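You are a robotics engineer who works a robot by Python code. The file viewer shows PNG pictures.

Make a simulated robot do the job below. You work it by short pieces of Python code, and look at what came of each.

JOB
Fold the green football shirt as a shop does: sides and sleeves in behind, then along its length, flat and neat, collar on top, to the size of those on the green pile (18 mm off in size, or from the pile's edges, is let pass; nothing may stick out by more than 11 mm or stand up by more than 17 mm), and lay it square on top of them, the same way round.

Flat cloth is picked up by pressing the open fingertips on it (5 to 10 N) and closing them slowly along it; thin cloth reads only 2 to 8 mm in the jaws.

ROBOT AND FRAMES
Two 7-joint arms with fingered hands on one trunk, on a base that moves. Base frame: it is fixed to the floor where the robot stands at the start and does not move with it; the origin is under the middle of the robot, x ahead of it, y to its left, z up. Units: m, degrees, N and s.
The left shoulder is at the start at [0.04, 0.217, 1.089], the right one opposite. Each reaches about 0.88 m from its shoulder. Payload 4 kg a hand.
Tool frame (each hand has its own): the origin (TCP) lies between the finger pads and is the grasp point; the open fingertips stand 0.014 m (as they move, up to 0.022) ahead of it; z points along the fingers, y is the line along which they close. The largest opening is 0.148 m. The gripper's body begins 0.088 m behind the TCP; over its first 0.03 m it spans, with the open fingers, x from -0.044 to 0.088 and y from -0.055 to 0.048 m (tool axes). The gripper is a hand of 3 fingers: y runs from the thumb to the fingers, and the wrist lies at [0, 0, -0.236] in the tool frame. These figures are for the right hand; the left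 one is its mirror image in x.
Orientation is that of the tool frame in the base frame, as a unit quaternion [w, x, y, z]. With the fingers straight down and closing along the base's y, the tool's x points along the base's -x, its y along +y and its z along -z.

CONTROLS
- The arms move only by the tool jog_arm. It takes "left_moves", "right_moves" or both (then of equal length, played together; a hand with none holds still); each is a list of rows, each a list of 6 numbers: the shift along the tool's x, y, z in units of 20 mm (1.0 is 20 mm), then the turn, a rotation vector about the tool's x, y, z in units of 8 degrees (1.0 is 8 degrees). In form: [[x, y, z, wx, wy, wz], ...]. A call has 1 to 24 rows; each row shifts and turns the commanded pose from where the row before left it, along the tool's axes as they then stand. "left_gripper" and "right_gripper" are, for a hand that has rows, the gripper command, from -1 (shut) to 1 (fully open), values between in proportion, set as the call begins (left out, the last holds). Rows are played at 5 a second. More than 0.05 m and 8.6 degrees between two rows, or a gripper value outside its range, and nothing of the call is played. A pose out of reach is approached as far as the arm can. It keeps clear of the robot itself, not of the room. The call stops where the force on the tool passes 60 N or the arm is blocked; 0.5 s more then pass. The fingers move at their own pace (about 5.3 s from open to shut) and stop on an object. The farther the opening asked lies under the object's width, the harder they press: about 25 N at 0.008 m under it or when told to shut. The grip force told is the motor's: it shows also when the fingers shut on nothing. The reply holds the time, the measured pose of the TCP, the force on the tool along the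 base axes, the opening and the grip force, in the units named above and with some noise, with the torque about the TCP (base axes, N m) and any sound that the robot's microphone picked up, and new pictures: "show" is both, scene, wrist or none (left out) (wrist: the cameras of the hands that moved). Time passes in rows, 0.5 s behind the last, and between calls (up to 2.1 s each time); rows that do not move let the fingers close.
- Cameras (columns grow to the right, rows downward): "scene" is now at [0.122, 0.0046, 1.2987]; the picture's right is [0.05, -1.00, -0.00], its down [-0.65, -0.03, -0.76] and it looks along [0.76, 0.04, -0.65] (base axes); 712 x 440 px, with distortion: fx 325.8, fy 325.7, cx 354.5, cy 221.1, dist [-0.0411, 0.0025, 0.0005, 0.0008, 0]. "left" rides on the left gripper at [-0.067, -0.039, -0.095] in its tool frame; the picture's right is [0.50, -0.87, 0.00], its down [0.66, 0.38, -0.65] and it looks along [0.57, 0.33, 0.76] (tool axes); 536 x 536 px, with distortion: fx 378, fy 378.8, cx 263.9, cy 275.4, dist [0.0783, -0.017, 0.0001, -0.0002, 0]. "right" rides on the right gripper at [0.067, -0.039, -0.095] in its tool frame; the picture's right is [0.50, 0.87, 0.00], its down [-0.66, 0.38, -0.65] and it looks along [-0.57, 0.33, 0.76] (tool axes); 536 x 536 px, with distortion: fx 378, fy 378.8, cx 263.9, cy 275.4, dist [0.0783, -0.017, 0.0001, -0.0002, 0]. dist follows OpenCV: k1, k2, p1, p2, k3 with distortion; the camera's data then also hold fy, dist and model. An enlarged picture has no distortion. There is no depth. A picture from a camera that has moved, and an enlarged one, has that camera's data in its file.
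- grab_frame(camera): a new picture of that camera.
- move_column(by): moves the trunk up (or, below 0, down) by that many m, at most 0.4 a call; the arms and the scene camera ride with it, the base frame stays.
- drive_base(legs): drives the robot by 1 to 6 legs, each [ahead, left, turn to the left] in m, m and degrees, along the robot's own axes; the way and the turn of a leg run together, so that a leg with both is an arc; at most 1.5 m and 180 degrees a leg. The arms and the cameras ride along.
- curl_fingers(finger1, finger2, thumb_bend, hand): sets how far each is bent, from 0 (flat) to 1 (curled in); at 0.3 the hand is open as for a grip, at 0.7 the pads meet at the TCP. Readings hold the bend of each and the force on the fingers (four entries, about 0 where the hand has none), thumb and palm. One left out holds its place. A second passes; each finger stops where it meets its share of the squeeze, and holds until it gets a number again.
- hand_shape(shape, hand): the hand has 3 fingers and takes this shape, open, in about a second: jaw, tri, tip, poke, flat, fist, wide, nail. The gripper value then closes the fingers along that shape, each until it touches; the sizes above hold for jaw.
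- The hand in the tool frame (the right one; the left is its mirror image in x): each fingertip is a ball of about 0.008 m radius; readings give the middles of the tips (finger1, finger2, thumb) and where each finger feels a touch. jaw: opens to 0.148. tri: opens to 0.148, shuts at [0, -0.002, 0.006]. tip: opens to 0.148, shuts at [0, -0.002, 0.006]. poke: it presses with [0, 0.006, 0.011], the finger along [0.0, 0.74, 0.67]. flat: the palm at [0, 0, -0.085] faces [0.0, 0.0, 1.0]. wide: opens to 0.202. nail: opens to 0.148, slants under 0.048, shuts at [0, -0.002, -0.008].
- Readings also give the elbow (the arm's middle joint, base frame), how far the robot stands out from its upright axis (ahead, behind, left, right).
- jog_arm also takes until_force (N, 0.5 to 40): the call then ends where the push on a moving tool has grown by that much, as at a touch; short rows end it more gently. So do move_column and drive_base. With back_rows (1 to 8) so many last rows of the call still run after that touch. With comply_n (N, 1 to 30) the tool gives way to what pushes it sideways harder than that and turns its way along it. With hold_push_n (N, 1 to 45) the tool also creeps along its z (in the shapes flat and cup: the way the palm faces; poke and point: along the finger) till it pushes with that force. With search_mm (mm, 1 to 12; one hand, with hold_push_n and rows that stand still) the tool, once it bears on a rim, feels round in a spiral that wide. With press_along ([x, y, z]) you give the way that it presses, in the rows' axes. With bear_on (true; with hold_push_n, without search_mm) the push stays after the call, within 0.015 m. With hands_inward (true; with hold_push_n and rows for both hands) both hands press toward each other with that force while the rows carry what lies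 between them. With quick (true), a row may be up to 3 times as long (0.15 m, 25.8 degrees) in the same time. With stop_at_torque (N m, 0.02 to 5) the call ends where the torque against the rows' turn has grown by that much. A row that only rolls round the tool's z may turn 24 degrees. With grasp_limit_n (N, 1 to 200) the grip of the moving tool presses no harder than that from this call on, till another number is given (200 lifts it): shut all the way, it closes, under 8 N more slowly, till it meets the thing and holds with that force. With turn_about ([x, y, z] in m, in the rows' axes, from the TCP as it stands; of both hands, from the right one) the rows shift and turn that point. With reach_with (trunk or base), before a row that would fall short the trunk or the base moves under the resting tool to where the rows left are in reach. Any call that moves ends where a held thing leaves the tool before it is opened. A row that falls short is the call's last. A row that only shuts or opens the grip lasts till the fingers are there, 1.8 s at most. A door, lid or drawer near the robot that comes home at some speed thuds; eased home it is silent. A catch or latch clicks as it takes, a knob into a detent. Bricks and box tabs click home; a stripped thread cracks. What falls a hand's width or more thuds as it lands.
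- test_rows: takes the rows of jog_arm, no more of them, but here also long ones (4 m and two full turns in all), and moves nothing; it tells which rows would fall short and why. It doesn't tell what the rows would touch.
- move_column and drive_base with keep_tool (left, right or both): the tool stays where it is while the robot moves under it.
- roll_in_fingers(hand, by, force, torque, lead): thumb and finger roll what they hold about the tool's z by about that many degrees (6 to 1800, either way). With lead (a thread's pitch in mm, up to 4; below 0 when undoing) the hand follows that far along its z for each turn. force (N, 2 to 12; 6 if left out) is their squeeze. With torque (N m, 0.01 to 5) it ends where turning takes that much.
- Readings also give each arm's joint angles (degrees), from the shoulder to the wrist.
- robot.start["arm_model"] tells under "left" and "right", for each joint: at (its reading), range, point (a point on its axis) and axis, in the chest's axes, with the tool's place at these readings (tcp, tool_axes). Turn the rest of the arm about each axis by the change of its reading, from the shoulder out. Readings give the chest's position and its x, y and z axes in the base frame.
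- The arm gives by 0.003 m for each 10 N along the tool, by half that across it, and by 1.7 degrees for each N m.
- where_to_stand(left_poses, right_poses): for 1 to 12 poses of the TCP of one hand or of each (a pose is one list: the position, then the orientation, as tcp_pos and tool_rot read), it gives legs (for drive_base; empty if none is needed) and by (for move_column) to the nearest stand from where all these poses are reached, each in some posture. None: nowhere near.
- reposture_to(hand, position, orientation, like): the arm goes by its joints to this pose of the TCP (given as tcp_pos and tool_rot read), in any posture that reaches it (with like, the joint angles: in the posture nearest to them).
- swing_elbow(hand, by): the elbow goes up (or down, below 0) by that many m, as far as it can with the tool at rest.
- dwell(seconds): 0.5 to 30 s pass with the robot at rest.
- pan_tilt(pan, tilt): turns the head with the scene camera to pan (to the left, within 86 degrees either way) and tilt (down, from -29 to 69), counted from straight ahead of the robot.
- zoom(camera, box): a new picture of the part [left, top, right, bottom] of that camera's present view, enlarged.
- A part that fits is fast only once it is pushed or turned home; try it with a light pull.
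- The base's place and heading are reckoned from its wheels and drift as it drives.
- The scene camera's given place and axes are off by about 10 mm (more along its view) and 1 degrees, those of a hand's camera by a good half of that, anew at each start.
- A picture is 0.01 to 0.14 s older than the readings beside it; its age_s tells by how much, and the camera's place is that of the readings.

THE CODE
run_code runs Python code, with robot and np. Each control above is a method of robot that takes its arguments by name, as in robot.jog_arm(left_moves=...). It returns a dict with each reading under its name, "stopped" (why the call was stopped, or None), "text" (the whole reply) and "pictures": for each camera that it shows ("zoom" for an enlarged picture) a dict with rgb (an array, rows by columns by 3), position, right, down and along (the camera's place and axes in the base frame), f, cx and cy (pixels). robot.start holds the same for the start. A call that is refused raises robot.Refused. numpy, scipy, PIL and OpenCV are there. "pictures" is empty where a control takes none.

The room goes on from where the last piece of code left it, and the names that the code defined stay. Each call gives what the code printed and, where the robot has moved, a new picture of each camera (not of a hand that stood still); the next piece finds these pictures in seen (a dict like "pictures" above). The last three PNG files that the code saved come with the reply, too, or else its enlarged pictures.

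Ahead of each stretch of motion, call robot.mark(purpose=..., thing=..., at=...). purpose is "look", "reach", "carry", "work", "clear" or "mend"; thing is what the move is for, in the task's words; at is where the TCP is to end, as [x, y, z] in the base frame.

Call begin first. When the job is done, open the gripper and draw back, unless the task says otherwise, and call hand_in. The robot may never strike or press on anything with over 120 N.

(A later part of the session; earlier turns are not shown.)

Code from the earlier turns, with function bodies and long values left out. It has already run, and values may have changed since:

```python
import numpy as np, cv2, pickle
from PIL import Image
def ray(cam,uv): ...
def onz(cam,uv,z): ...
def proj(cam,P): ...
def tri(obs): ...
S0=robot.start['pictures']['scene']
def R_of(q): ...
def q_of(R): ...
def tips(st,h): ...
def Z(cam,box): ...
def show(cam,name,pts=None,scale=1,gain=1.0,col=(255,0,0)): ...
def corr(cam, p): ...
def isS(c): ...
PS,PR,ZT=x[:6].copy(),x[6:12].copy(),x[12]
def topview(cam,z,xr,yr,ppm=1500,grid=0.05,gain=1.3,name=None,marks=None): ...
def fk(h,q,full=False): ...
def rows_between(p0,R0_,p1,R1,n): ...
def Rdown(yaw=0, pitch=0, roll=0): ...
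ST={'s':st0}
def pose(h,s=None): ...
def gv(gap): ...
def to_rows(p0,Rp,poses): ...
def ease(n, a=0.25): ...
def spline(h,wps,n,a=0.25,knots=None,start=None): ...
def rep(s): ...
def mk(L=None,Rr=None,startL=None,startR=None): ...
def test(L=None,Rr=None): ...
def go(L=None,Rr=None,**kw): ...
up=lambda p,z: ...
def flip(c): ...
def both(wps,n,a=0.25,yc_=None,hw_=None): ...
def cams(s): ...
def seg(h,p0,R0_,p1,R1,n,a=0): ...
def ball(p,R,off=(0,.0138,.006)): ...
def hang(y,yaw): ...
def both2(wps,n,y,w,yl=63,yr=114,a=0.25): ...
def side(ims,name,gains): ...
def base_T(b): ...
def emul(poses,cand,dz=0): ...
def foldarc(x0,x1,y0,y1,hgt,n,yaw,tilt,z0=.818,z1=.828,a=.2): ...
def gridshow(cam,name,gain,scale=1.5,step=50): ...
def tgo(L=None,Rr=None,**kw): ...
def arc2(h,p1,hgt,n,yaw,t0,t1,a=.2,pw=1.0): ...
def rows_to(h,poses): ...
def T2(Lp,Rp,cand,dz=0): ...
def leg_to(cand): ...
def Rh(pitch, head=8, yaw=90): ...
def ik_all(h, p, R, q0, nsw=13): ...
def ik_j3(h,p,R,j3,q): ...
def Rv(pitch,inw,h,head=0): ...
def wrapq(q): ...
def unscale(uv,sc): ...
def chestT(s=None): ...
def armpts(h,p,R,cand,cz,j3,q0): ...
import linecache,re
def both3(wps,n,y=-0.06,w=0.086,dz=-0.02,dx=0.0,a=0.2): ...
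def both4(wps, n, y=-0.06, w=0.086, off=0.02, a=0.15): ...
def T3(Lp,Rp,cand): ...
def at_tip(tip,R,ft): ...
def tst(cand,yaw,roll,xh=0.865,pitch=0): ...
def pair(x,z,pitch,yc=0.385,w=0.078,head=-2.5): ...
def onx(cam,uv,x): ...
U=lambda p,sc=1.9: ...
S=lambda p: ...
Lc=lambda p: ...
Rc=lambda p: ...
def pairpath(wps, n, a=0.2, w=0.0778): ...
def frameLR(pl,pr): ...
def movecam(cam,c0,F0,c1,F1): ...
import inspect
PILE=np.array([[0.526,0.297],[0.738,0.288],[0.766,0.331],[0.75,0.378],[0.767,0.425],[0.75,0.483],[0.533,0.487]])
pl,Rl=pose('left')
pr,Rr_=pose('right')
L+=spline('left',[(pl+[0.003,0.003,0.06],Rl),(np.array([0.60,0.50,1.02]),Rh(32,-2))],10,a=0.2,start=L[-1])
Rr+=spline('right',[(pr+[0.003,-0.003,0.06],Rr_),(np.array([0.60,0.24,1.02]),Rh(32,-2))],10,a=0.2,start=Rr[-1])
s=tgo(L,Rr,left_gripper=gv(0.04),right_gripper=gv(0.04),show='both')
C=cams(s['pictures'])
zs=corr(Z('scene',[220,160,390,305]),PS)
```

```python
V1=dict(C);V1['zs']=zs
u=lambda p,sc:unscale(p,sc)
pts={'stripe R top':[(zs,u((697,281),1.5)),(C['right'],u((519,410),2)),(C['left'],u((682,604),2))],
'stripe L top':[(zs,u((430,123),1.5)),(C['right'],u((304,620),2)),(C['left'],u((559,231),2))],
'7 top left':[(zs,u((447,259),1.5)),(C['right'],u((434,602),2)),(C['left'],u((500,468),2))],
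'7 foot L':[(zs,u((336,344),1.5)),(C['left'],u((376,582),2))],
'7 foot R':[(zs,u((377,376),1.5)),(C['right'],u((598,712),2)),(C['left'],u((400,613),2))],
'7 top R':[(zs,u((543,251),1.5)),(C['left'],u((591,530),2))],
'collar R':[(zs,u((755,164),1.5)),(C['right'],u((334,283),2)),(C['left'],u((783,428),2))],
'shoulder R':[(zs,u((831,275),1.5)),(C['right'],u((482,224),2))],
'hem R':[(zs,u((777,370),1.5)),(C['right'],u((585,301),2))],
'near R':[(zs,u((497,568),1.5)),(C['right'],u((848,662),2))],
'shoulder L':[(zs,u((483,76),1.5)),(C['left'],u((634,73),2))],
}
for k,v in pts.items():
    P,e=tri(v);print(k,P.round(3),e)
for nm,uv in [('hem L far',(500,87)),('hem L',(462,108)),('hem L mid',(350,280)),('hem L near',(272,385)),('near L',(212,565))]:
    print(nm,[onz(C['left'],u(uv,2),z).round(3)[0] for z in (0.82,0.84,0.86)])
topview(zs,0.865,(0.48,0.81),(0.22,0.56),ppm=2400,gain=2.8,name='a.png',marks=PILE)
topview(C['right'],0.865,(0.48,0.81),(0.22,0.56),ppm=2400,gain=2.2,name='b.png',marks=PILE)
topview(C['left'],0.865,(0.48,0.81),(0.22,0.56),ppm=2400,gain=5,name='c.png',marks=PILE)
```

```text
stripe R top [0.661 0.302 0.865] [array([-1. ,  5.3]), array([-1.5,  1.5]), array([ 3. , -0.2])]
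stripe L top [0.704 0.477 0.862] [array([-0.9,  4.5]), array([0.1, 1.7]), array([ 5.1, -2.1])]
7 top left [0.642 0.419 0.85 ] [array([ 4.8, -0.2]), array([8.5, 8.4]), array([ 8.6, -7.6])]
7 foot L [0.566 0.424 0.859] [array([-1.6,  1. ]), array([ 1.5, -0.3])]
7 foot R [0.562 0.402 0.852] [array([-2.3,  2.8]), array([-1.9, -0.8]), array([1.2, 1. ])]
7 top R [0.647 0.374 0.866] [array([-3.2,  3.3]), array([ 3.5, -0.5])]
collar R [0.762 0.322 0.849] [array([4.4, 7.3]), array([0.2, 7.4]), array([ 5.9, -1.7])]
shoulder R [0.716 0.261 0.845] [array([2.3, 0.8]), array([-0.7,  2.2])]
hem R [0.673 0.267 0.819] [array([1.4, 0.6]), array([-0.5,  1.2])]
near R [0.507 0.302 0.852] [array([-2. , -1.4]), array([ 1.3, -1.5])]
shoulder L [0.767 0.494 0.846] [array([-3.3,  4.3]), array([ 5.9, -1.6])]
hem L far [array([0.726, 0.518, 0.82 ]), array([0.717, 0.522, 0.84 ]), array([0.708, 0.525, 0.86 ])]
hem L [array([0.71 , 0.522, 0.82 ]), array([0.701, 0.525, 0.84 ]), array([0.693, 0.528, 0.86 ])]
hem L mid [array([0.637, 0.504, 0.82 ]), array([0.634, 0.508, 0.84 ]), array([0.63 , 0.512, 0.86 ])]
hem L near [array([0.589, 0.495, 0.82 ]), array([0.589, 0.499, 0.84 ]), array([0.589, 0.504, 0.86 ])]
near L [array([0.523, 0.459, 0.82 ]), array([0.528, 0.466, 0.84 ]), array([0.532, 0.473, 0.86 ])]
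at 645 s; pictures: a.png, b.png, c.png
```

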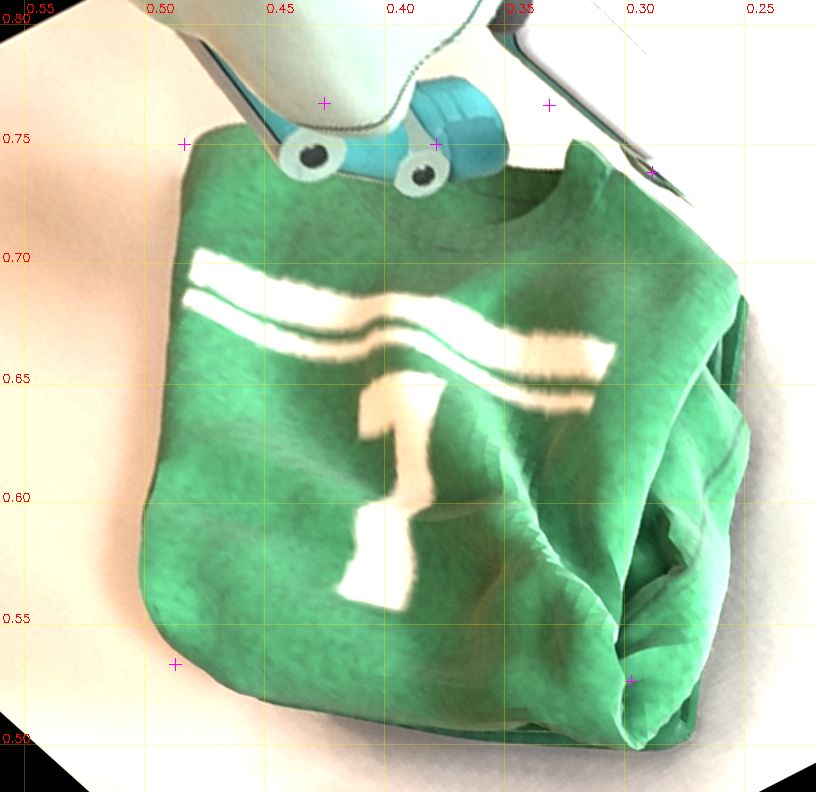

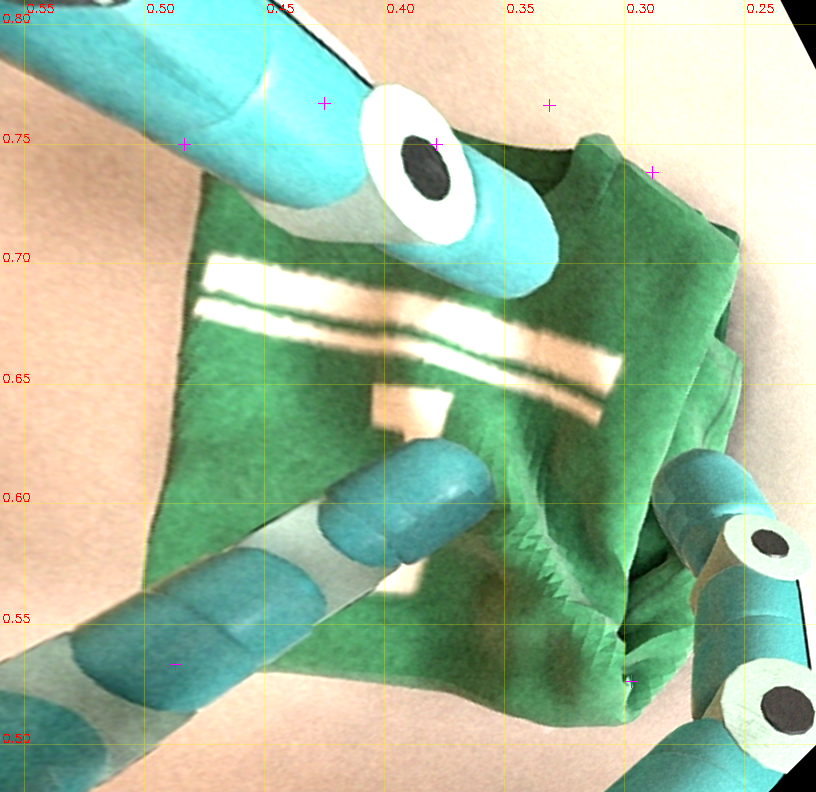

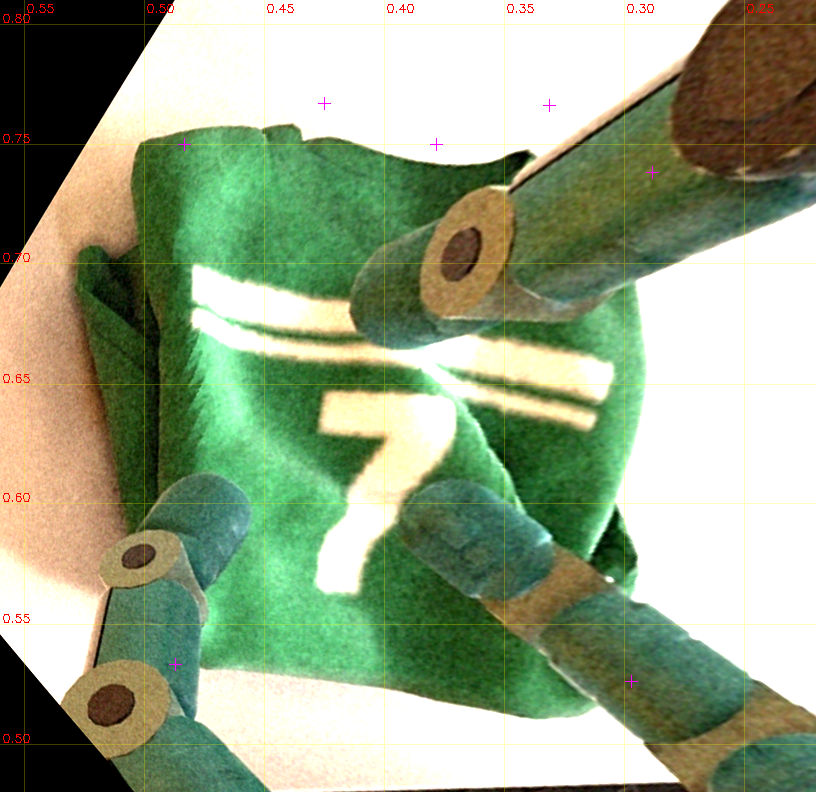

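```python
import os,glob
print(sorted([(os.path.getmtime(f),f) for f in glob.glob('*.png')])[-40:])
G=globals()
def iscam(v): return isinstance(v,dict) and 'rgb' in v
for k,v in list(G.items()):
    if iscam(v): print('cam',k,v['rgb'].shape,np.round(v['position'],3),np.round(v['along'],2))
    elif isinstance(v,dict) and any(iscam(w) for w in v.values()): print('camdict',k,[ (kk,np.round(w['position'],2).tolist()) for kk,w in v.items() if iscam(w)])
    elif isinstance(v,dict) and 'pictures' in v and v.get('pictures'): print('state',k,v.get('t'),list(v['pictures']))
print([k for k,v in G.items() if inspect.isfunction(v)])
```

```text
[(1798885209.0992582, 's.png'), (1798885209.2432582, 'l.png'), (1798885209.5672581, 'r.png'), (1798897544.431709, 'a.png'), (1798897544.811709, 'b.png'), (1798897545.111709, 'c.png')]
camdict seen [('scene', [0.27, 0.07, 1.3]), ('right', [0.58, 0.17, 1.12]), ('left', [0.59, 0.57, 1.12])]
cam z1 (443, 712, 3) [0.259 0.062 1.3  ] [ 0.65  0.34 -0.68]
cam z2 (536, 536, 3) [0.697 0.069 1.217] [-0.08 -0.57 -0.82]
cam z (536, 536, 3) [0.92  0.042 0.989] [-0.58 -0.2  -0.79]
cam S0 (440, 712, 3) [0.122 0.005 1.299] [ 0.76  0.04 -0.65]
cam R0 (536, 536, 3) [ 0.356 -0.201  1.153] [ 0.57  0.33 -0.76]
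cam Z1 (443, 712, 3) [0.122 0.005 1.299] [ 0.76  0.04 -0.65]
cam Z2 (443, 712, 3) [0.122 0.005 1.299] [ 0.76  0.04 -0.65]
cam a (443, 712, 3) [0.259 0.062 1.3  ] [ 0.65  0.34 -0.68]
cam z3 (536, 536, 3) [ 0.698 -0.224  1.217] [-0.08  0.57 -0.82]
state z4 None ['zoom']
state z5 None ['zoom']
state z6 None ['zoom']
state z7 None ['zoom']
state z8 None ['zoom']
state st0 0.0 ['scene', 'right', 'left']
cam Za (443, 712, 3) [0.122 0.005 1.299] [ 0.76  0.04 -0.65]
cam Zb (443, 712, 3) [0.122 0.005 1.299] [ 0.76  0.04 -0.65]
cam Zc (443, 712, 3) [0.122 0.005 1.299] [ 0.76  0.04 -0.65]
cam Z5 (443, 712, 3) [0.122 0.005 1.299] [ 0.76  0.04 -0.65]
cam Z6 (536, 536, 3) [ 0.356 -0.201  1.153] [ 0.57  0.33 -0.76]
cam Z7 (536, 536, 3) [ 0.356 -0.201  1.153] [ 0.57  0.33 -0.76]
cam Z8 (536, 536, 3) [ 0.356 -0.201  1.153] [ 0.57  0.33 -0.76]
cam Z3 (536, 536, 3) [ 0.356 -0.201  1.153] [ 0.57  0.33 -0.76]
cam Z4 (443, 712, 3) [0.122 0.005 1.299] [ 0.76  0.04 -0.65]
state s 644.5 ['scene', 'right', 'left']
cam L0 (536, 536, 3) [0.494 0.115 1.165] [-0.57  0.33 -0.76]
cam Zl (536, 536, 3) [0.494 0.115 1.165] [-0.57  0.33 -0.76]
state r None ['scene']
camdict P1 [('scene', [0.12, 0.0, 1.3]), ('right', [0.57, -0.26, 0.96]), ('left', [0.56, 0.18, 0.96])]
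cam Zpile (443, 712, 3) [0.123 0.004 1.299] [ 0.76  0.04 -0.65]
cam c (536, 536, 3) [ 0.951 -0.073  0.915] [-0.58  0.39 -0.72]
camdict C [('scene', [0.26, 0.06, 1.3]), ('right', [0.58, 0.17, 1.12]), ('left', [0.59, 0.57, 1.12])]
cam a2 (443, 712, 3) [ 0.16  -0.089  1.3  ] [ 0.74  0.03 -0.68]
cam dS (443, 712, 3) [ 0.275 -0.03   1.3  ] [ 0.76  0.05 -0.65]
cam bR (536, 536, 3) [ 0.542 -0.239  1.006] [-0.05  0.65 -0.76]
cam aS (443, 712, 3) [ 0.268 -0.028  1.293] [ 0.7  -0.03 -0.71]
cam Zp2 (443, 712, 3) [ 0.282 -0.027  1.305] [ 0.76  0.04 -0.65]
cam Sp2 (443, 712, 3) [ 0.272 -0.03   1.306] [ 0.76  0.05 -0.65]
cam zs (443, 712, 3) [0.257 0.062 1.3  ] [ 0.66  0.34 -0.68]
cam cS (443, 712, 3) [ 0.268 -0.028  1.293] [ 0.7  -0.03 -0.71]
camdict g [('scene', [0.27, 0.07, 1.3]), ('left', [0.8, 0.54, 1.17]), ('right', [0.8, 0.25, 1.17])]
cam sc (440, 712, 3) [ 0.16  -0.089  1.3  ] [ 0.74  0.03 -0.68]
camdict P0 [('scene', [0.12, 0.0, 1.3]), ('right', [0.36, -0.2, 1.15]), ('left', [0.49, 0.12, 1.17])]
cam zp (443, 712, 3) [ 0.301 -0.09   1.293] [ 0.7   0.09 -0.71]
cam zc (443, 712, 3) [ 0.12  -0.116  1.293] [ 0.7   0.09 -0.71]
cam zr (536, 536, 3) [0.757 0.147 1.218] [-0.31  0.48 -0.82]
cam zp_low (443, 712, 3) [0.109 0.143 1.043] [ 0.52  0.47 -0.71]
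cam zs2 (443, 712, 3) [0.258 0.062 1.3  ] [ 0.65  0.34 -0.68]
cam zh (443, 712, 3) [ 0.293 -0.039  1.295] [ 0.7   0.07 -0.71]
cam cl (536, 536, 3) [0.883 0.049 0.936] [-0.05 -0.57 -0.82]
cam a0 (443, 712, 3) [ 0.293 -0.039  1.294] [ 0.7   0.07 -0.71]
cam cr (536, 536, 3) [ 0.923 -0.231  0.952] [-0.32  0.57 -0.76]
cam zz2 (536, 536, 3) [0.922 0.041 0.991] [-0.58 -0.2  -0.79]
cam c0 (440, 712, 3) [0.111 0.001 1.3  ] [ 0.76  0.05 -0.65]
cam zp2 (443, 712, 3) [ 0.16  -0.089  1.3  ] [ 0.74  0.03 -0.68]
camdict hang0 [('cam', [0.21, -0.09, 1.3]), ('z1', [0.21, -0.09, 1.3])]
cam h0 (443, 712, 3) [0.361 0.391 1.265] [ 0.74  0.   -0.68]
cam cam (536, 536, 3) [0.703 0.536 1.097] [ 0.24 -0.57 -0.78]
camdict V1 [('scene', [0.26, 0.06, 1.3]), ('right', [0.58, 0.17, 1.12]), ('left', [0.59, 0.57, 1.12]), ('zs', [0.26, 0.06, 1.3])]
camdict G [('z1', [0.26, 0.06, 1.3]), ('z2', [0.7, 0.07, 1.22]), ('z', [0.92, 0.04, 0.99]), ('S0', [0.12, 0.0, 1.3]), ('R0', [0.36, -0.2, 1.15]), ('Z1', [0.12, 0.0, 1.3]), ('Z2', [0.12, 0.0, 1.3]), ('a', [0.26, 0.06, 1.3]), ('z3', [0.7, -0.22, 1.22]), ('Za', [0.12, 0.0, 1.3]), ('Zb', [0.12, 0.0, 1.3]), ('Zc', [0.12, 0.0, 1.3]), ('Z5', [0.12, 0.0, 1.3]), ('Z6', [0.36, -0.2, 1.15]), ('Z7', [0.36, -0.2, 1.15]), ('Z8', [0.36, -0.2, 1.15]), ('Z3', [0.36, -0.2, 1.15]), ('Z4', [0.12, 0.0, 1.3]), ('L0', [0.49, 0.12, 1.17]), ('Zl', [0.49, 0.12, 1.17]), ('Zpile', [0.12, 0.0, 1.3]), ('c', [0.95, -0.07, 0.91]), ('a2', [0.16, -0.09, 1.3]), ('dS', [0.27, -0.03, 1.3]), ('bR', [0.54, -0.24, 1.01]), ('aS', [0.27, -0.03, 1.29]), ('Zp2', [0.28, -0.03, 1.3]), ('Sp2', [0.27, -0.03, 1.31]), ('zs', [0.26, 0.06, 1.3]), ('cS', [0.27, -0.03, 1.29]), ('sc', [0.16, -0.09, 1.3]), ('zp', [0.3, -0.09, 1.29]), ('zc', [0.12, -0.12, 1.29]), ('zr', [0.76, 0.15, 1.22]), ('zp_low', [0.11, 0.14,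 1.04]), ('zs2', [0.26, 0.06, 1.3]), ('zh', [0.29, -0.04, 1.29]), ('cl', [0.88, 0.05, 0.94]), ('a0', [0.29, -0.04, 1.29]), ('cr', [0.92, -0.23, 0.95]), ('zz2', [0.92, 0.04, 0.99]), ('c0', [0.11, 0.0, 1.3]), ('zp2', [0.16, -0.09, 1.3]), ('h0', [0.36, 0.39, 1.27]), ('cam', [0.7, 0.54, 1.1])]
['v', 'ray', 'onz', 'proj', 'tri', 'R_of', 'q_of', 'tips', 'Z', 'show', 'least_squares', 'corr', 'isS', 'topview', 'fk', 'rows_between', 'Rdown', 'pose', 'gv', 'to_rows', 'ease', 'spline', 'rep', 'mk', 'test', 'go', 'up', 'flip', 'both', 'cams', 'seg', 'ball', 'hang', 'both2', 'side', 'base_T', 'emul', 'foldarc', 'u', 'gridshow', 'tgo', 'arc2', 'fn', 'U', 'rows_to', 'T2', 'leg_to', 'Rh', 'ik_all', 'Rc', 'ik_j3', 'Rv', 'wrapq', 'unscale', 'chestT', 'armpts', 'both3', 'both4', 'T3', 'at_tip', 'tst', 'pair', 'onx', 'S', 'Lc', 'pairpath', 'frameLR', 'movecam', 'f', 'iscam']
at 645 s; pictures: none, as the robot has not moved
```

```python
def sheet(items,name,w=712,h=443,cols=2):
    rows=(len(items)+cols-1)//cols;im=np.zeros((rows*h,cols*w,3),np.uint8)
    for i,(k,c_,gn) in enumerate(items):
        a_=np.clip(c_['rgb'].astype(float)*gn,0,255).astype(np.uint8)
        sc_=min(w/a_.shape[1],h/a_.shape[0]);a_=cv2.resize(a_,None,fx=sc_,fy=sc_,interpolation=cv2.INTER_AREA).copy()
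        cv2.putText(a_,k,(5,20),0,.7,(255,0,0),2)
        im[(i//cols)*h:(i//cols)*h+a_.shape[0],(i%cols)*w:(i%cols)*w+a_.shape[1]]=a_
    Image.fromarray(im).save(name)
sheet([(k,G[k],2.0) for k in ['S0','Z1','a2','dS','aS','cS']],'a.png')
sheet([(k,G[k],2.0) for k in ['sc','zp','zc','zh','a0','zp2']],'b.png')
sheet([(k,G[k],2.0) for k in ['z2','z3','zr','c','cr','zp_low']],'c.png')
```

```text
at 645 s; pictures: a.png, b.png, c.png
```

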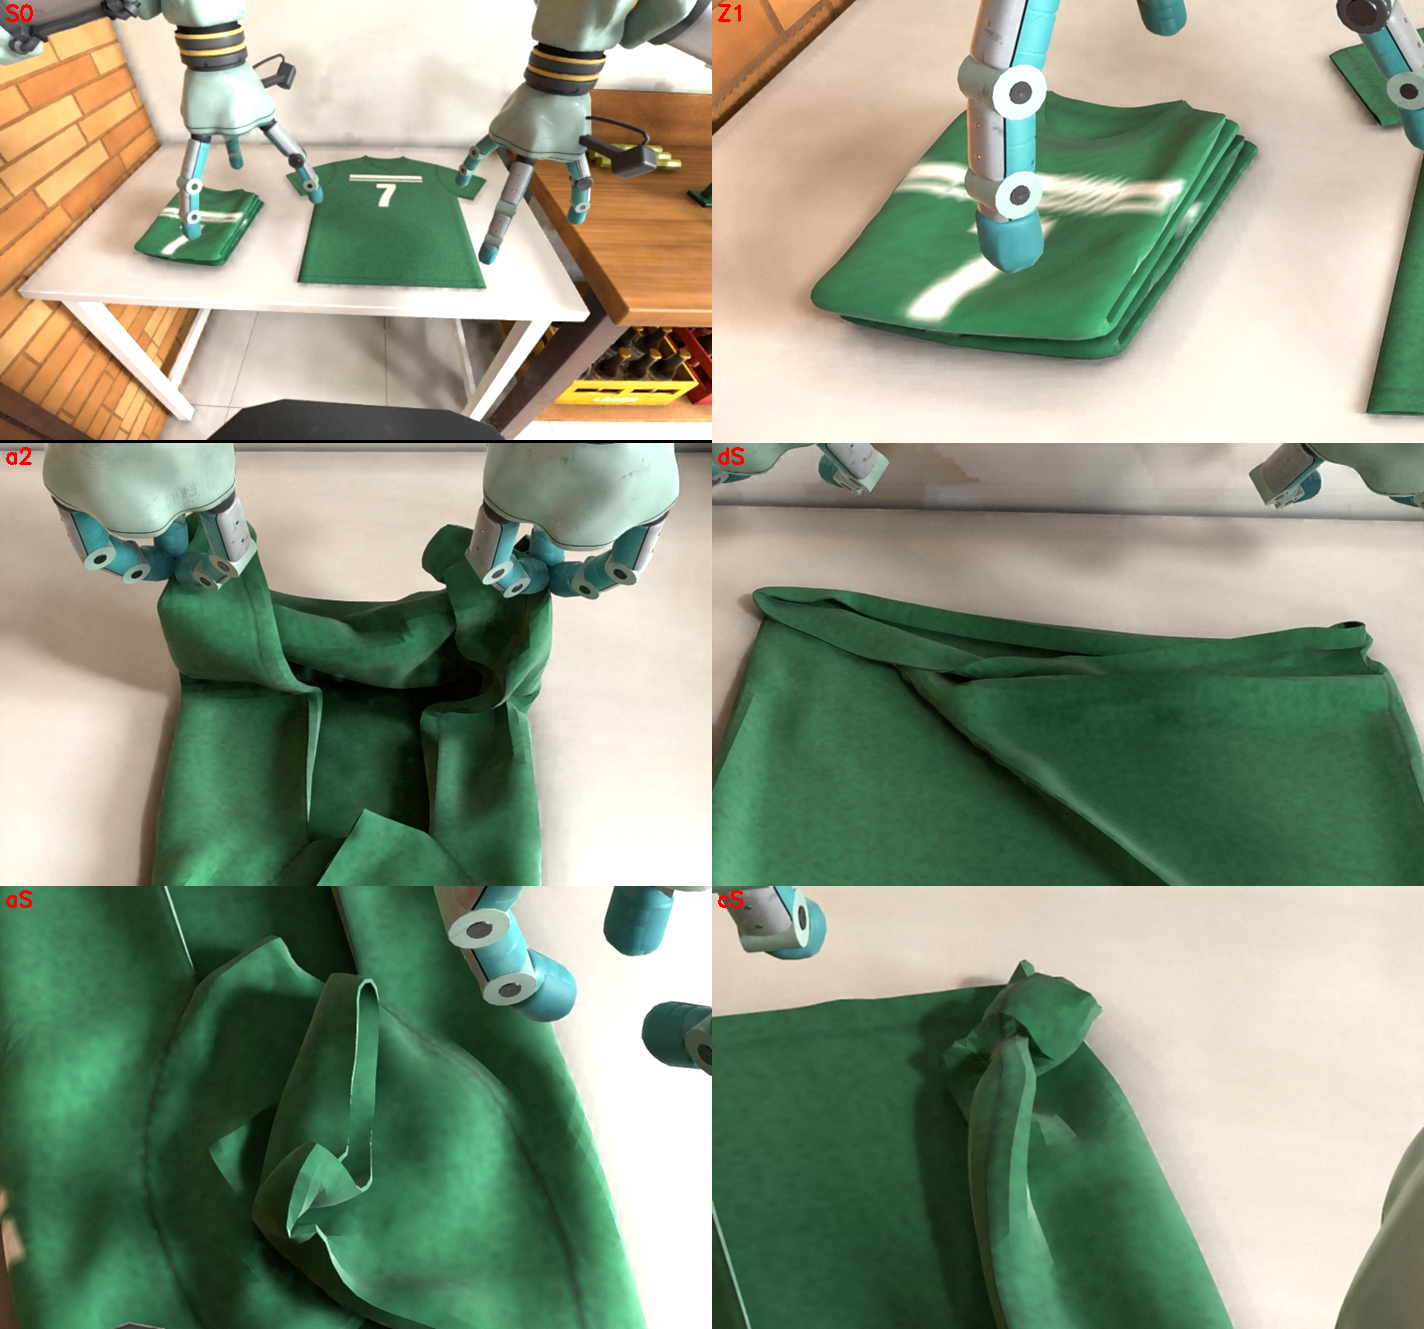

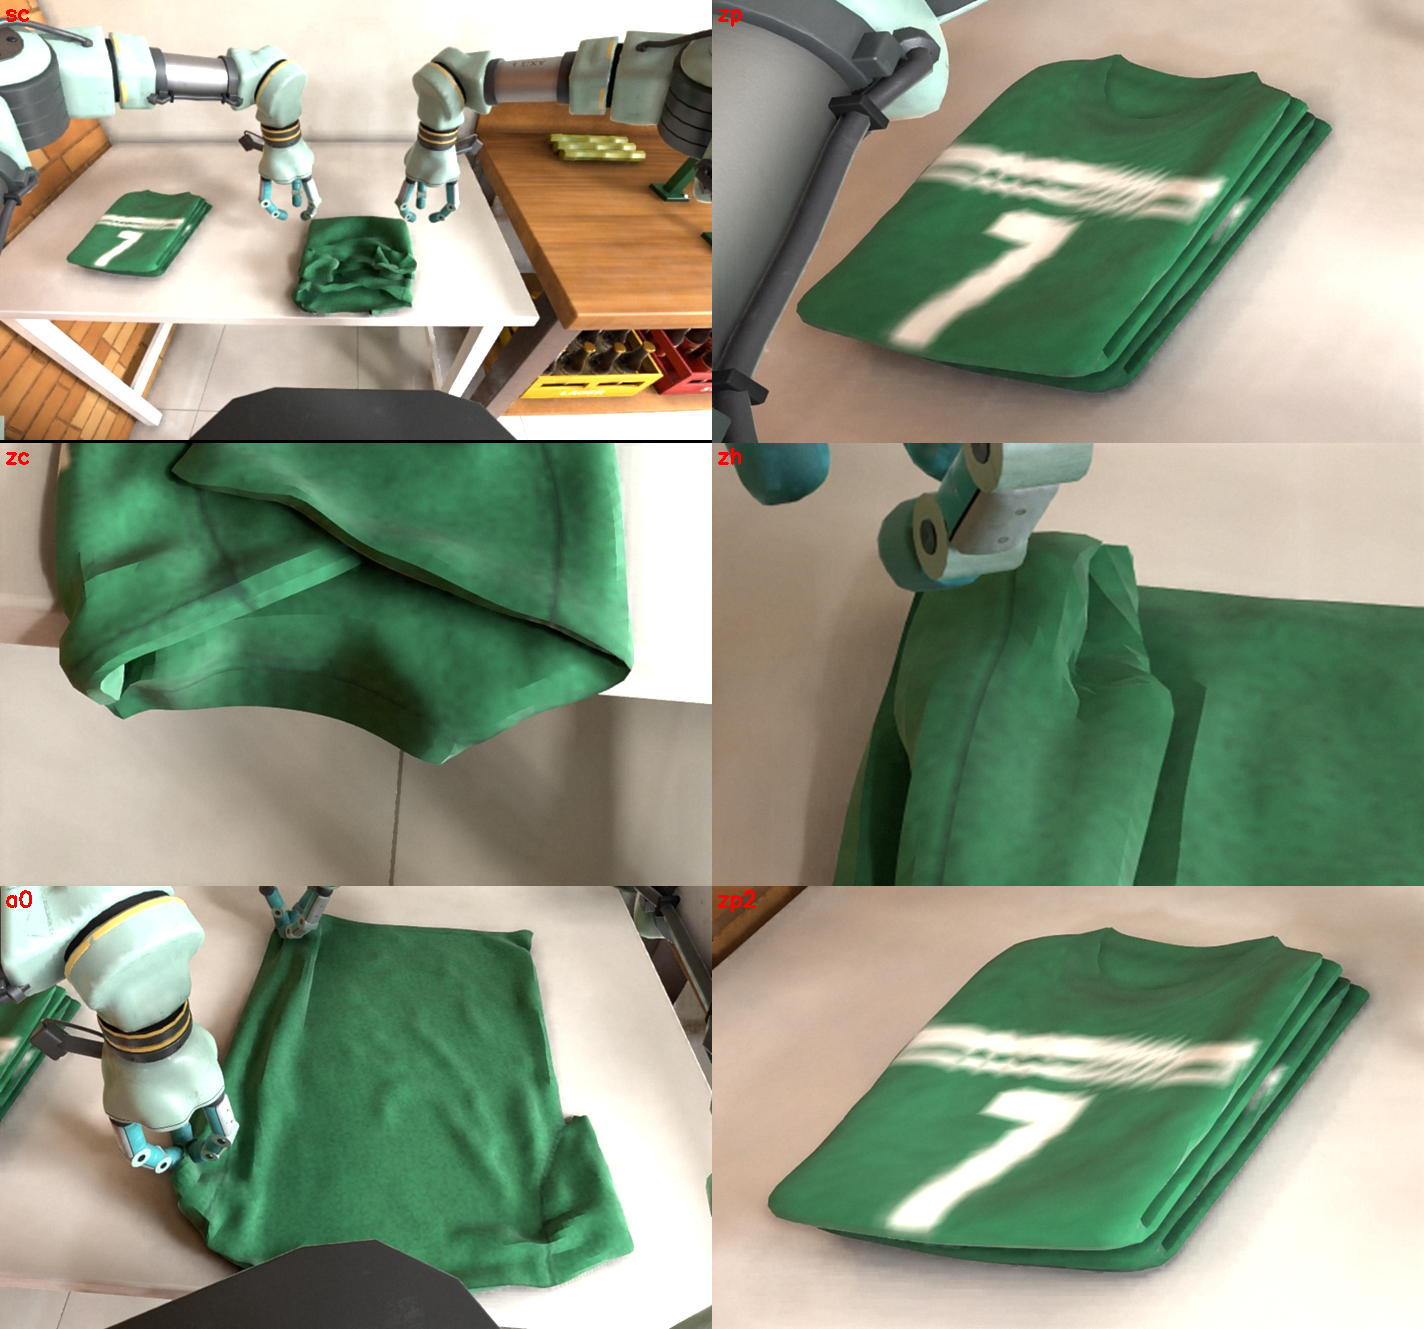

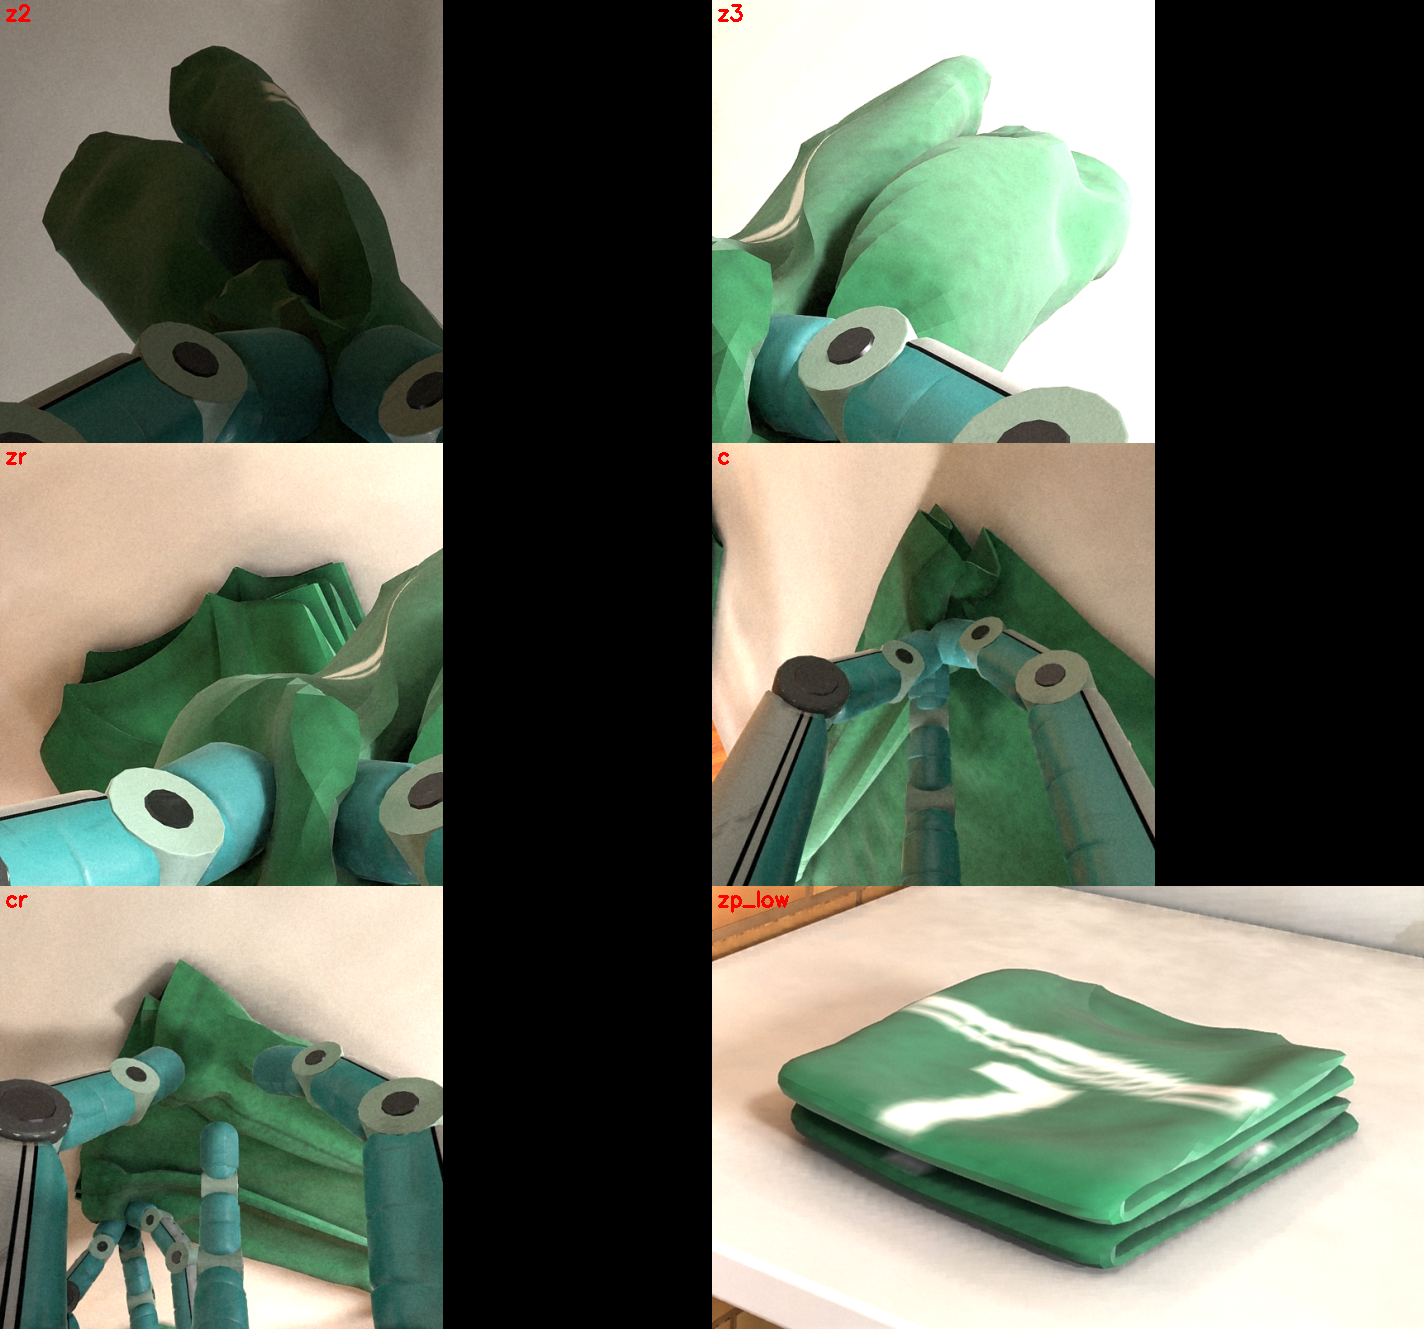

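```python
S0c=corr(S0,PS)
topview(S0c,0.804,(0.45,1.02),(-0.36,0.24),ppm=1600,gain=2.0,name='a.png')
print(robot.start['arm_model']['right'])
```

```text
{'at': [110.55, 36.49, -78.15, 107.94, -117.62, 136.32, 115.2], 'range': [[-66.0, 170.0], [-23.0, 147.0], [-147.0, 147.0], [2.0, 144.0], [-164.0, 164.0], [-164.0, 164.0], [-172.0, 172.0]], 'point': [[0.0352, -0.1464, 0.001], [0.0352, -0.2165, 0.001], [0.1176, -0.2817, 0.0323], [0.3239, -0.41, 0.1172], [0.369, -0.3369, 0.155], [0.41, -0.1609, 0.21], [0.4105, -0.1611, 0.155]], 'axis': [[0.0, -1.0, 0.0], [0.355, 0.0, -0.9348], [0.7516, -0.5946, 0.2855], [-0.4616, -0.1651, 0.8716], [0.2167, 0.9318, 0.2912], [-0.3663, 0.7804, -0.5068], [0.0107, -0.0034, -0.9999]], 'slides': [False, False, False, False, False, False, False], 'tcp': [0.4125, -0.1617, -0.0257], 'tool_axes': [[-0.9999, -0.0038, -0.0107], [-0.0038, 1.0, -0.0035], [0.0107, -0.0034, -0.9999]]}
at 645 s; pictures: a.png
```

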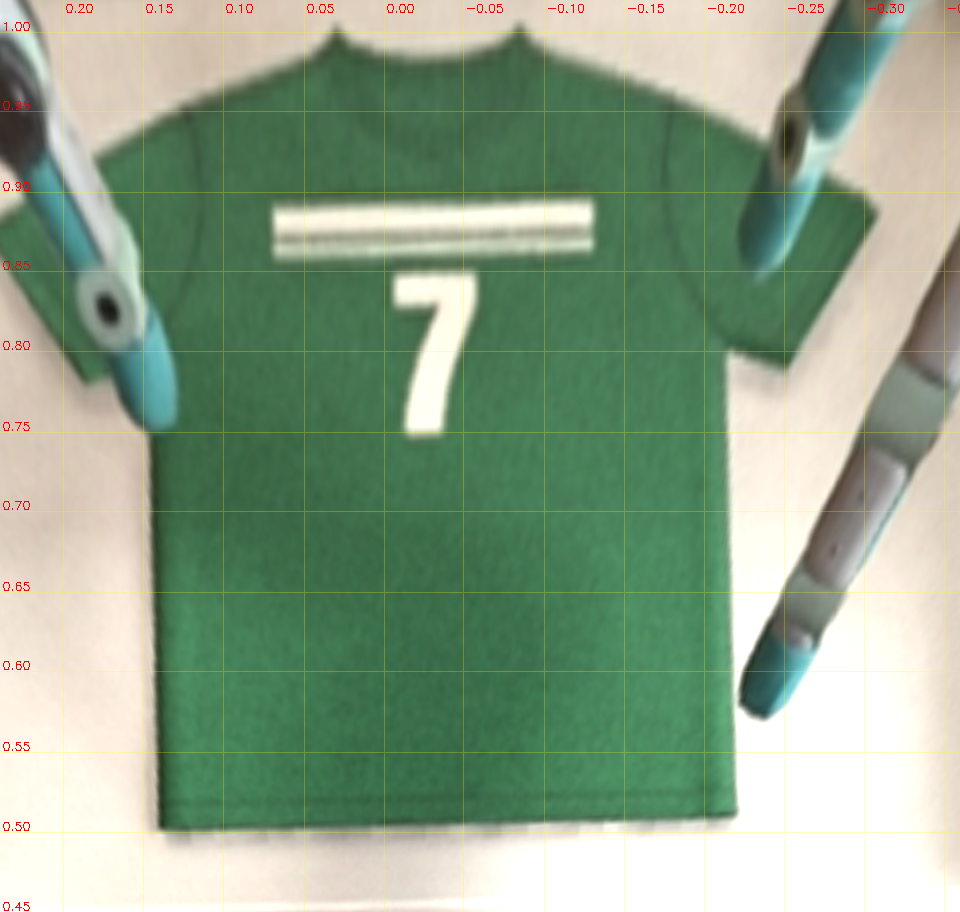

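```python
s=ST['s'];print(s['text'])
topview(S0c,0.802,(0.40,1.10),(-0.60,0.78),ppm=900,gain=2.0,name='a.png')
```

```text
t: 644.5
left_tcp_pos: [0.6, 0.4998, 1.0196]
left_tool_rot: [0.192, -0.667, 0.693, -0.196]
left_wrist_force: [1.4, -2.1, -2.1]
left_torque: [0.34, -0.04, 0.2]
left_finger_gap: 0.0405
left_gripper_force: 0.0
left_shape: jaw
left_bend: [0.59, 0.59, 0.59]
left_finger forces: [0.0, 0.0, 0.0, 0.0, 0.1, 0.0]
left_fingertips: [[-0.0236, 0.0131, 0.0061], [0.0253, 0.0139, 0.0061], [-0.0001, -0.0278, 0.0062]]
left_joint angles: [121.8, 47.6, -114.4, 95.8, -97.6, 67.5, -0.5]
left_elbow: [0.198, 0.554, 1.222]
right_tcp_pos: [0.6009, 0.2396, 1.0191]
right_tool_rot: [0.189, -0.669, 0.692, -0.196]
right_wrist_force: [2.1, 1.6, 1.9]
right_torque: [-0.24, 0.45, -0.11]
right_finger_gap: 0.04
right_gripper_force: 0.1
right_shape: jaw
right_bend: [0.59, 0.59, 0.59]
right_finger forces: [0.0, 0.1, 0.1, 0.0, 0.0, 0.1]
right_fingertips: [[0.0241, 0.0144, 0.0058], [-0.0246, 0.0141, 0.006], [0.0007, -0.0286, 0.0061]]
right_joint angles: [127.6, 1.5, -110.0, 100.8, -113.7, 100.1, 89.8]
right_elbow: [0.547, -0.016, 1.307]
left joints allow a turn about the tool's z of: [170.0, -170.0]
right joints allow a turn about the tool's z of: [110.0, -260.0]
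trunk travel left (down, up): [-0.262, 0.244]
robot x, y, heading: [0.1571, 0.0155, 25.9]
stands out: [0.65, 0.28, 0.55, 0.28]
chest position: [0.1622, 0.0177, 1.0912]
chest axes: [[0.8981, 0.4398, -0.0045], [-0.4398, 0.8981, -0.0016], [0.0033, 0.0034, 1.0]]
head pan, tilt: [0.0, 42.0]
at 645 s; pictures: a.png
```

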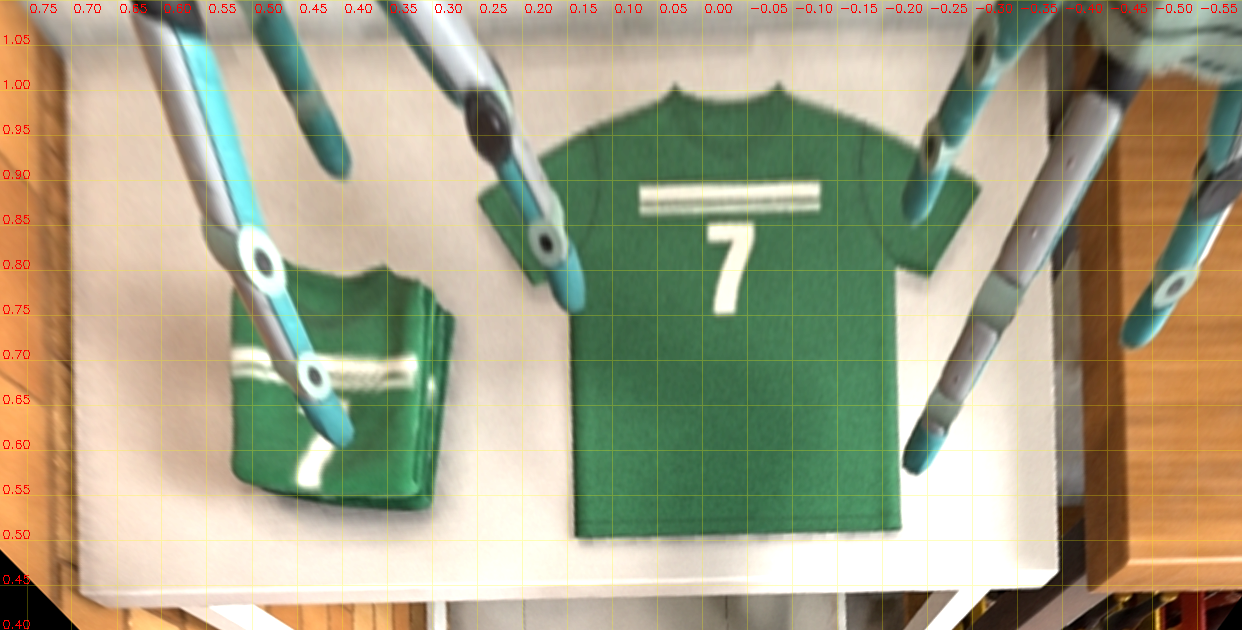

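```python
qL=s['left_joint angles'];qR=s['right_joint angles']
def elb(h,p,R,cand,cz=1.091,j3s=(-100,-115,-125),q0=None):
    out=[]
    for j3 in j3s:
        q,e,pts=armpts(h,np.array(p,float),R,cand,cz,j3,q0 if q0 is not None else ST['s'][h+'_joint angles'])
        out.append((j3,round(e,3),pts[3].round(2).tolist(),q.round(0).tolist()))
    return out
PL1=(np.array([0.757,0.472,0.85]),Rh(-5,0));PR1=(np.array([0.721,0.288,0.85]),Rh(-5,-15))
for cand in [(0.185,0.10,15),(0.185,0.14,15),(0.185,0.14,5),(0.185,0.10,25),(0.185,0.18,10)]:
    Lp=[(np.array([0.70,0.48,0.95]),Rh(10,0)),PL1,(np.array([0.70,0.47,0.98]),Rh(15,0)),(np.array([0.62,0.45,1.1]),Rh(45,0))]
    Rp=[(np.array([0.68,0.28,0.95]),Rh(10,-10)),PR1,(np.array([0.68,0.286,0.98]),Rh(15,-5)),(np.array([0.62,0.265,1.1]),Rh(45,0))]
    print(cand,T3(Lp,Rp,cand))
    for p,R in Lp[1:]: print('   ',elb('left',p,R,cand,j3s=(-115,)))
```

```text
(0.185, 0.1, 15) every row is in reach | 
    [(-115, np.float64(0.0), [0.5, 0.47, 1.12], [96.0, 13.0, -115.0, 36.0, -100.0, 104.0, -28.0])]
    [(-115, np.float64(0.0), [0.38, 0.58, 1.22], [118.0, 37.0, -115.0, 87.0, -100.0, 84.0, 7.0])]
    [(-115, np.float64(0.0), [0.25, 0.64, 1.25], [138.0, 56.0, -115.0, 124.0, -116.0, 72.0, 37.0])]
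(0.185, 0.14, 15) every row is in reach | 
    [(-115, np.float64(0.0), [0.5, 0.5, 1.12], [97.0, 12.0, -115.0, 42.0, -98.0, 102.0, -20.0])]
    [(-115, np.float64(0.0), [0.4, 0.61, 1.23], [118.0, 34.0, -115.0, 90.0, -99.0, 83.0, 13.0])]
    [(-115, np.float64(0.0), [0.27, 0.66, 1.28], [139.0, 50.0, -115.0, 127.0, -118.0, 72.0, 46.0])]
(0.185, 0.14, 5) every row is in reach | 
    [(-115, np.float64(0.0), [0.51, 0.55, 1.14], [100.0, 31.0, -115.0, 62.0, -101.0, 98.0, -8.0])]
    [(-115, np.float64(0.0), [0.41, 0.63, 1.22], [121.0, 48.0, -115.0, 100.0, -107.0, 89.0, 17.0])]
    [(-115, np.float64(0.0), [0.3, 0.68, 1.24], [144.0, 63.0, -115.0, 134.0, -122.0, 85.0, 43.0])]
(0.185, 0.1, 25) left hand would fall short: row 2 (row 2: the arm is stretched; short by 0.02 m and 3.0 degrees) | 
    [(-115, np.float64(0.09), [0.48, 0.4, 1.09], [91.0, -7.0, -115.0, 11.0, -99.0, 105.0, -42.0])]
    [(-115, np.float64(0.0), [0.37, 0.55, 1.23], [115.0, 22.0, -115.0, 76.0, -93.0, 81.0, 0.0])]
    [(-115, np.float64(0.0), [0.22, 0.61, 1.28], [134.0, 43.0, -115.0, 117.0, -110.0, 61.0, 38.0])]
(0.185, 0.18, 10) every row is in reach | 
    [(-115, np.float64(0.0), [0.52, 0.55, 1.14], [99.0, 19.0, -115.0, 56.0, -98.0, 98.0, -7.0])]
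    [(-115, np.float64(0.0), [0.42, 0.64, 1.24], [120.0, 37.0, -115.0, 98.0, -102.0, 84.0, 22.0])]
    [(-115, np.float64(0.0), [0.31, 0.69, 1.29], [142.0, 50.0, -115.0, 133.0, -121.0, 77.0, 54.0])]
at 645 s; pictures: scene
```

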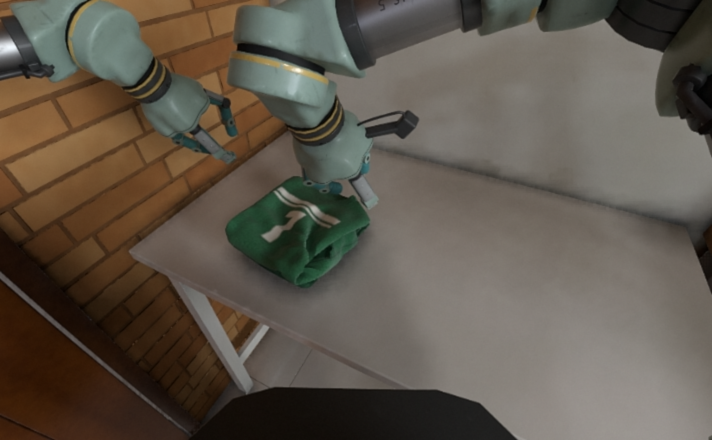

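```python
def T4(Lp,Rp,cand,dz=0):
    t=T2(Lp,Rp,cand,dz).split('left fingertips')[0]
    return re.sub(r'; (no clear|it does|the last pose|another|with reach)[^)]*','',t).replace('\n',' | ')
def prs(ws,w=0.093):
    P=[pair(x,z,p,yc=y,w=w,head=h) for x,y,z,p,h in ws];return [p[0] for p in P],[p[1] for p in P]
def loc(cand,x,y):
    t,R=base_T(cand);return (t+R@np.array([x,y,0]))[:2]
for cand in [(0.18,-0.05,-10),(0.18,-0.10,-10),(0.18,-0.05,-20),(0.18,0.0,-20),(0.18,0.0,-30),(0.18,-0.10,0),(0.18,0.05,-30)]:
    for dz in (0.15,):
        c0_=loc(cand,0.55,0.1)
        Lp,Rp=prs([(c0_[0],c0_[1],1.28,25,cand[2]-20),(0.665,-0.15,1.29,20,-65),(0.665,-0.30,1.27,15,-90),(0.665,-0.1,1.07,12,-90),(0.665,0.05,0.92,10,-90),(0.665,0.15,0.825,10,-90)])
        print(cand,dz,T4(Lp,Rp,cand,dz))
```

```text
(0.18, -0.05, -10) 0.15 left hand would fall short: row 3, 4 (row 3: the arm is stretched; short by 0.055 m and 7.0 degrees) | right hand would fall short: row 6 (row 6: joint 2 at its end (1 is at the shoulder); short by 0.098 m and 0.0 degrees) | 
(0.18, -0.1, -10) 0.15 left hand would fall short: row 3 (row 3: the arm is stretched; short by 0.018 m and 2.0 degrees) | right hand would fall short: row 5, 6 (row 5: joint 2 at its end (1 is at the shoulder); short by 0.028 m and 0.0 degrees) | 
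(0.18, -0.05, -20) 0.15 left hand would fall short: row 3 (row 3: the arm is stretched; short by 0.007 m and 1.0 degrees) | right hand would fall short: row 5, 6 (row 5: joint 2 at its end (1 is at the shoulder); short by 0.049 m and 0.0 degrees) | 
(0.18, 0.0, -20) 0.15 left hand would fall short: row 3, 4 (row 3: the arm is stretched; short by 0.045 m and 6.0 degrees) | right hand would fall short: row 6 (row 6: joint 2 at its end (1 is at the shoulder); short by 0.113 m and 0.0 degrees) | 
(0.18, 0.0, -30) 0.15 right hand would fall short: row 5, 6 (row 5: joint 2 at its end (1 is at the shoulder); short by 0.071 m and 0.0 degrees) | 
(0.18, -0.1, 0) 0.15 left hand would fall short: row 3, 4 (row 3: the arm is stretched; short by 0.07 m and 9.0 degrees) | right hand would fall short: row 6 (row 6: joint 2 at its end (1 is at the shoulder); short by 0.081 m and 0.0 degrees) | 
(0.18, 0.05, -30) 0.15 left hand would fall short: row 3 (row 3: the arm is stretched; short by 0.04 m and 5.0 degrees) | right hand would fall short: row 6 (row 6: joint 2 at its end (1 is at the shoulder); short by 0.134 m and 0.0 degrees) |
at 645 s; pictures: scene
```

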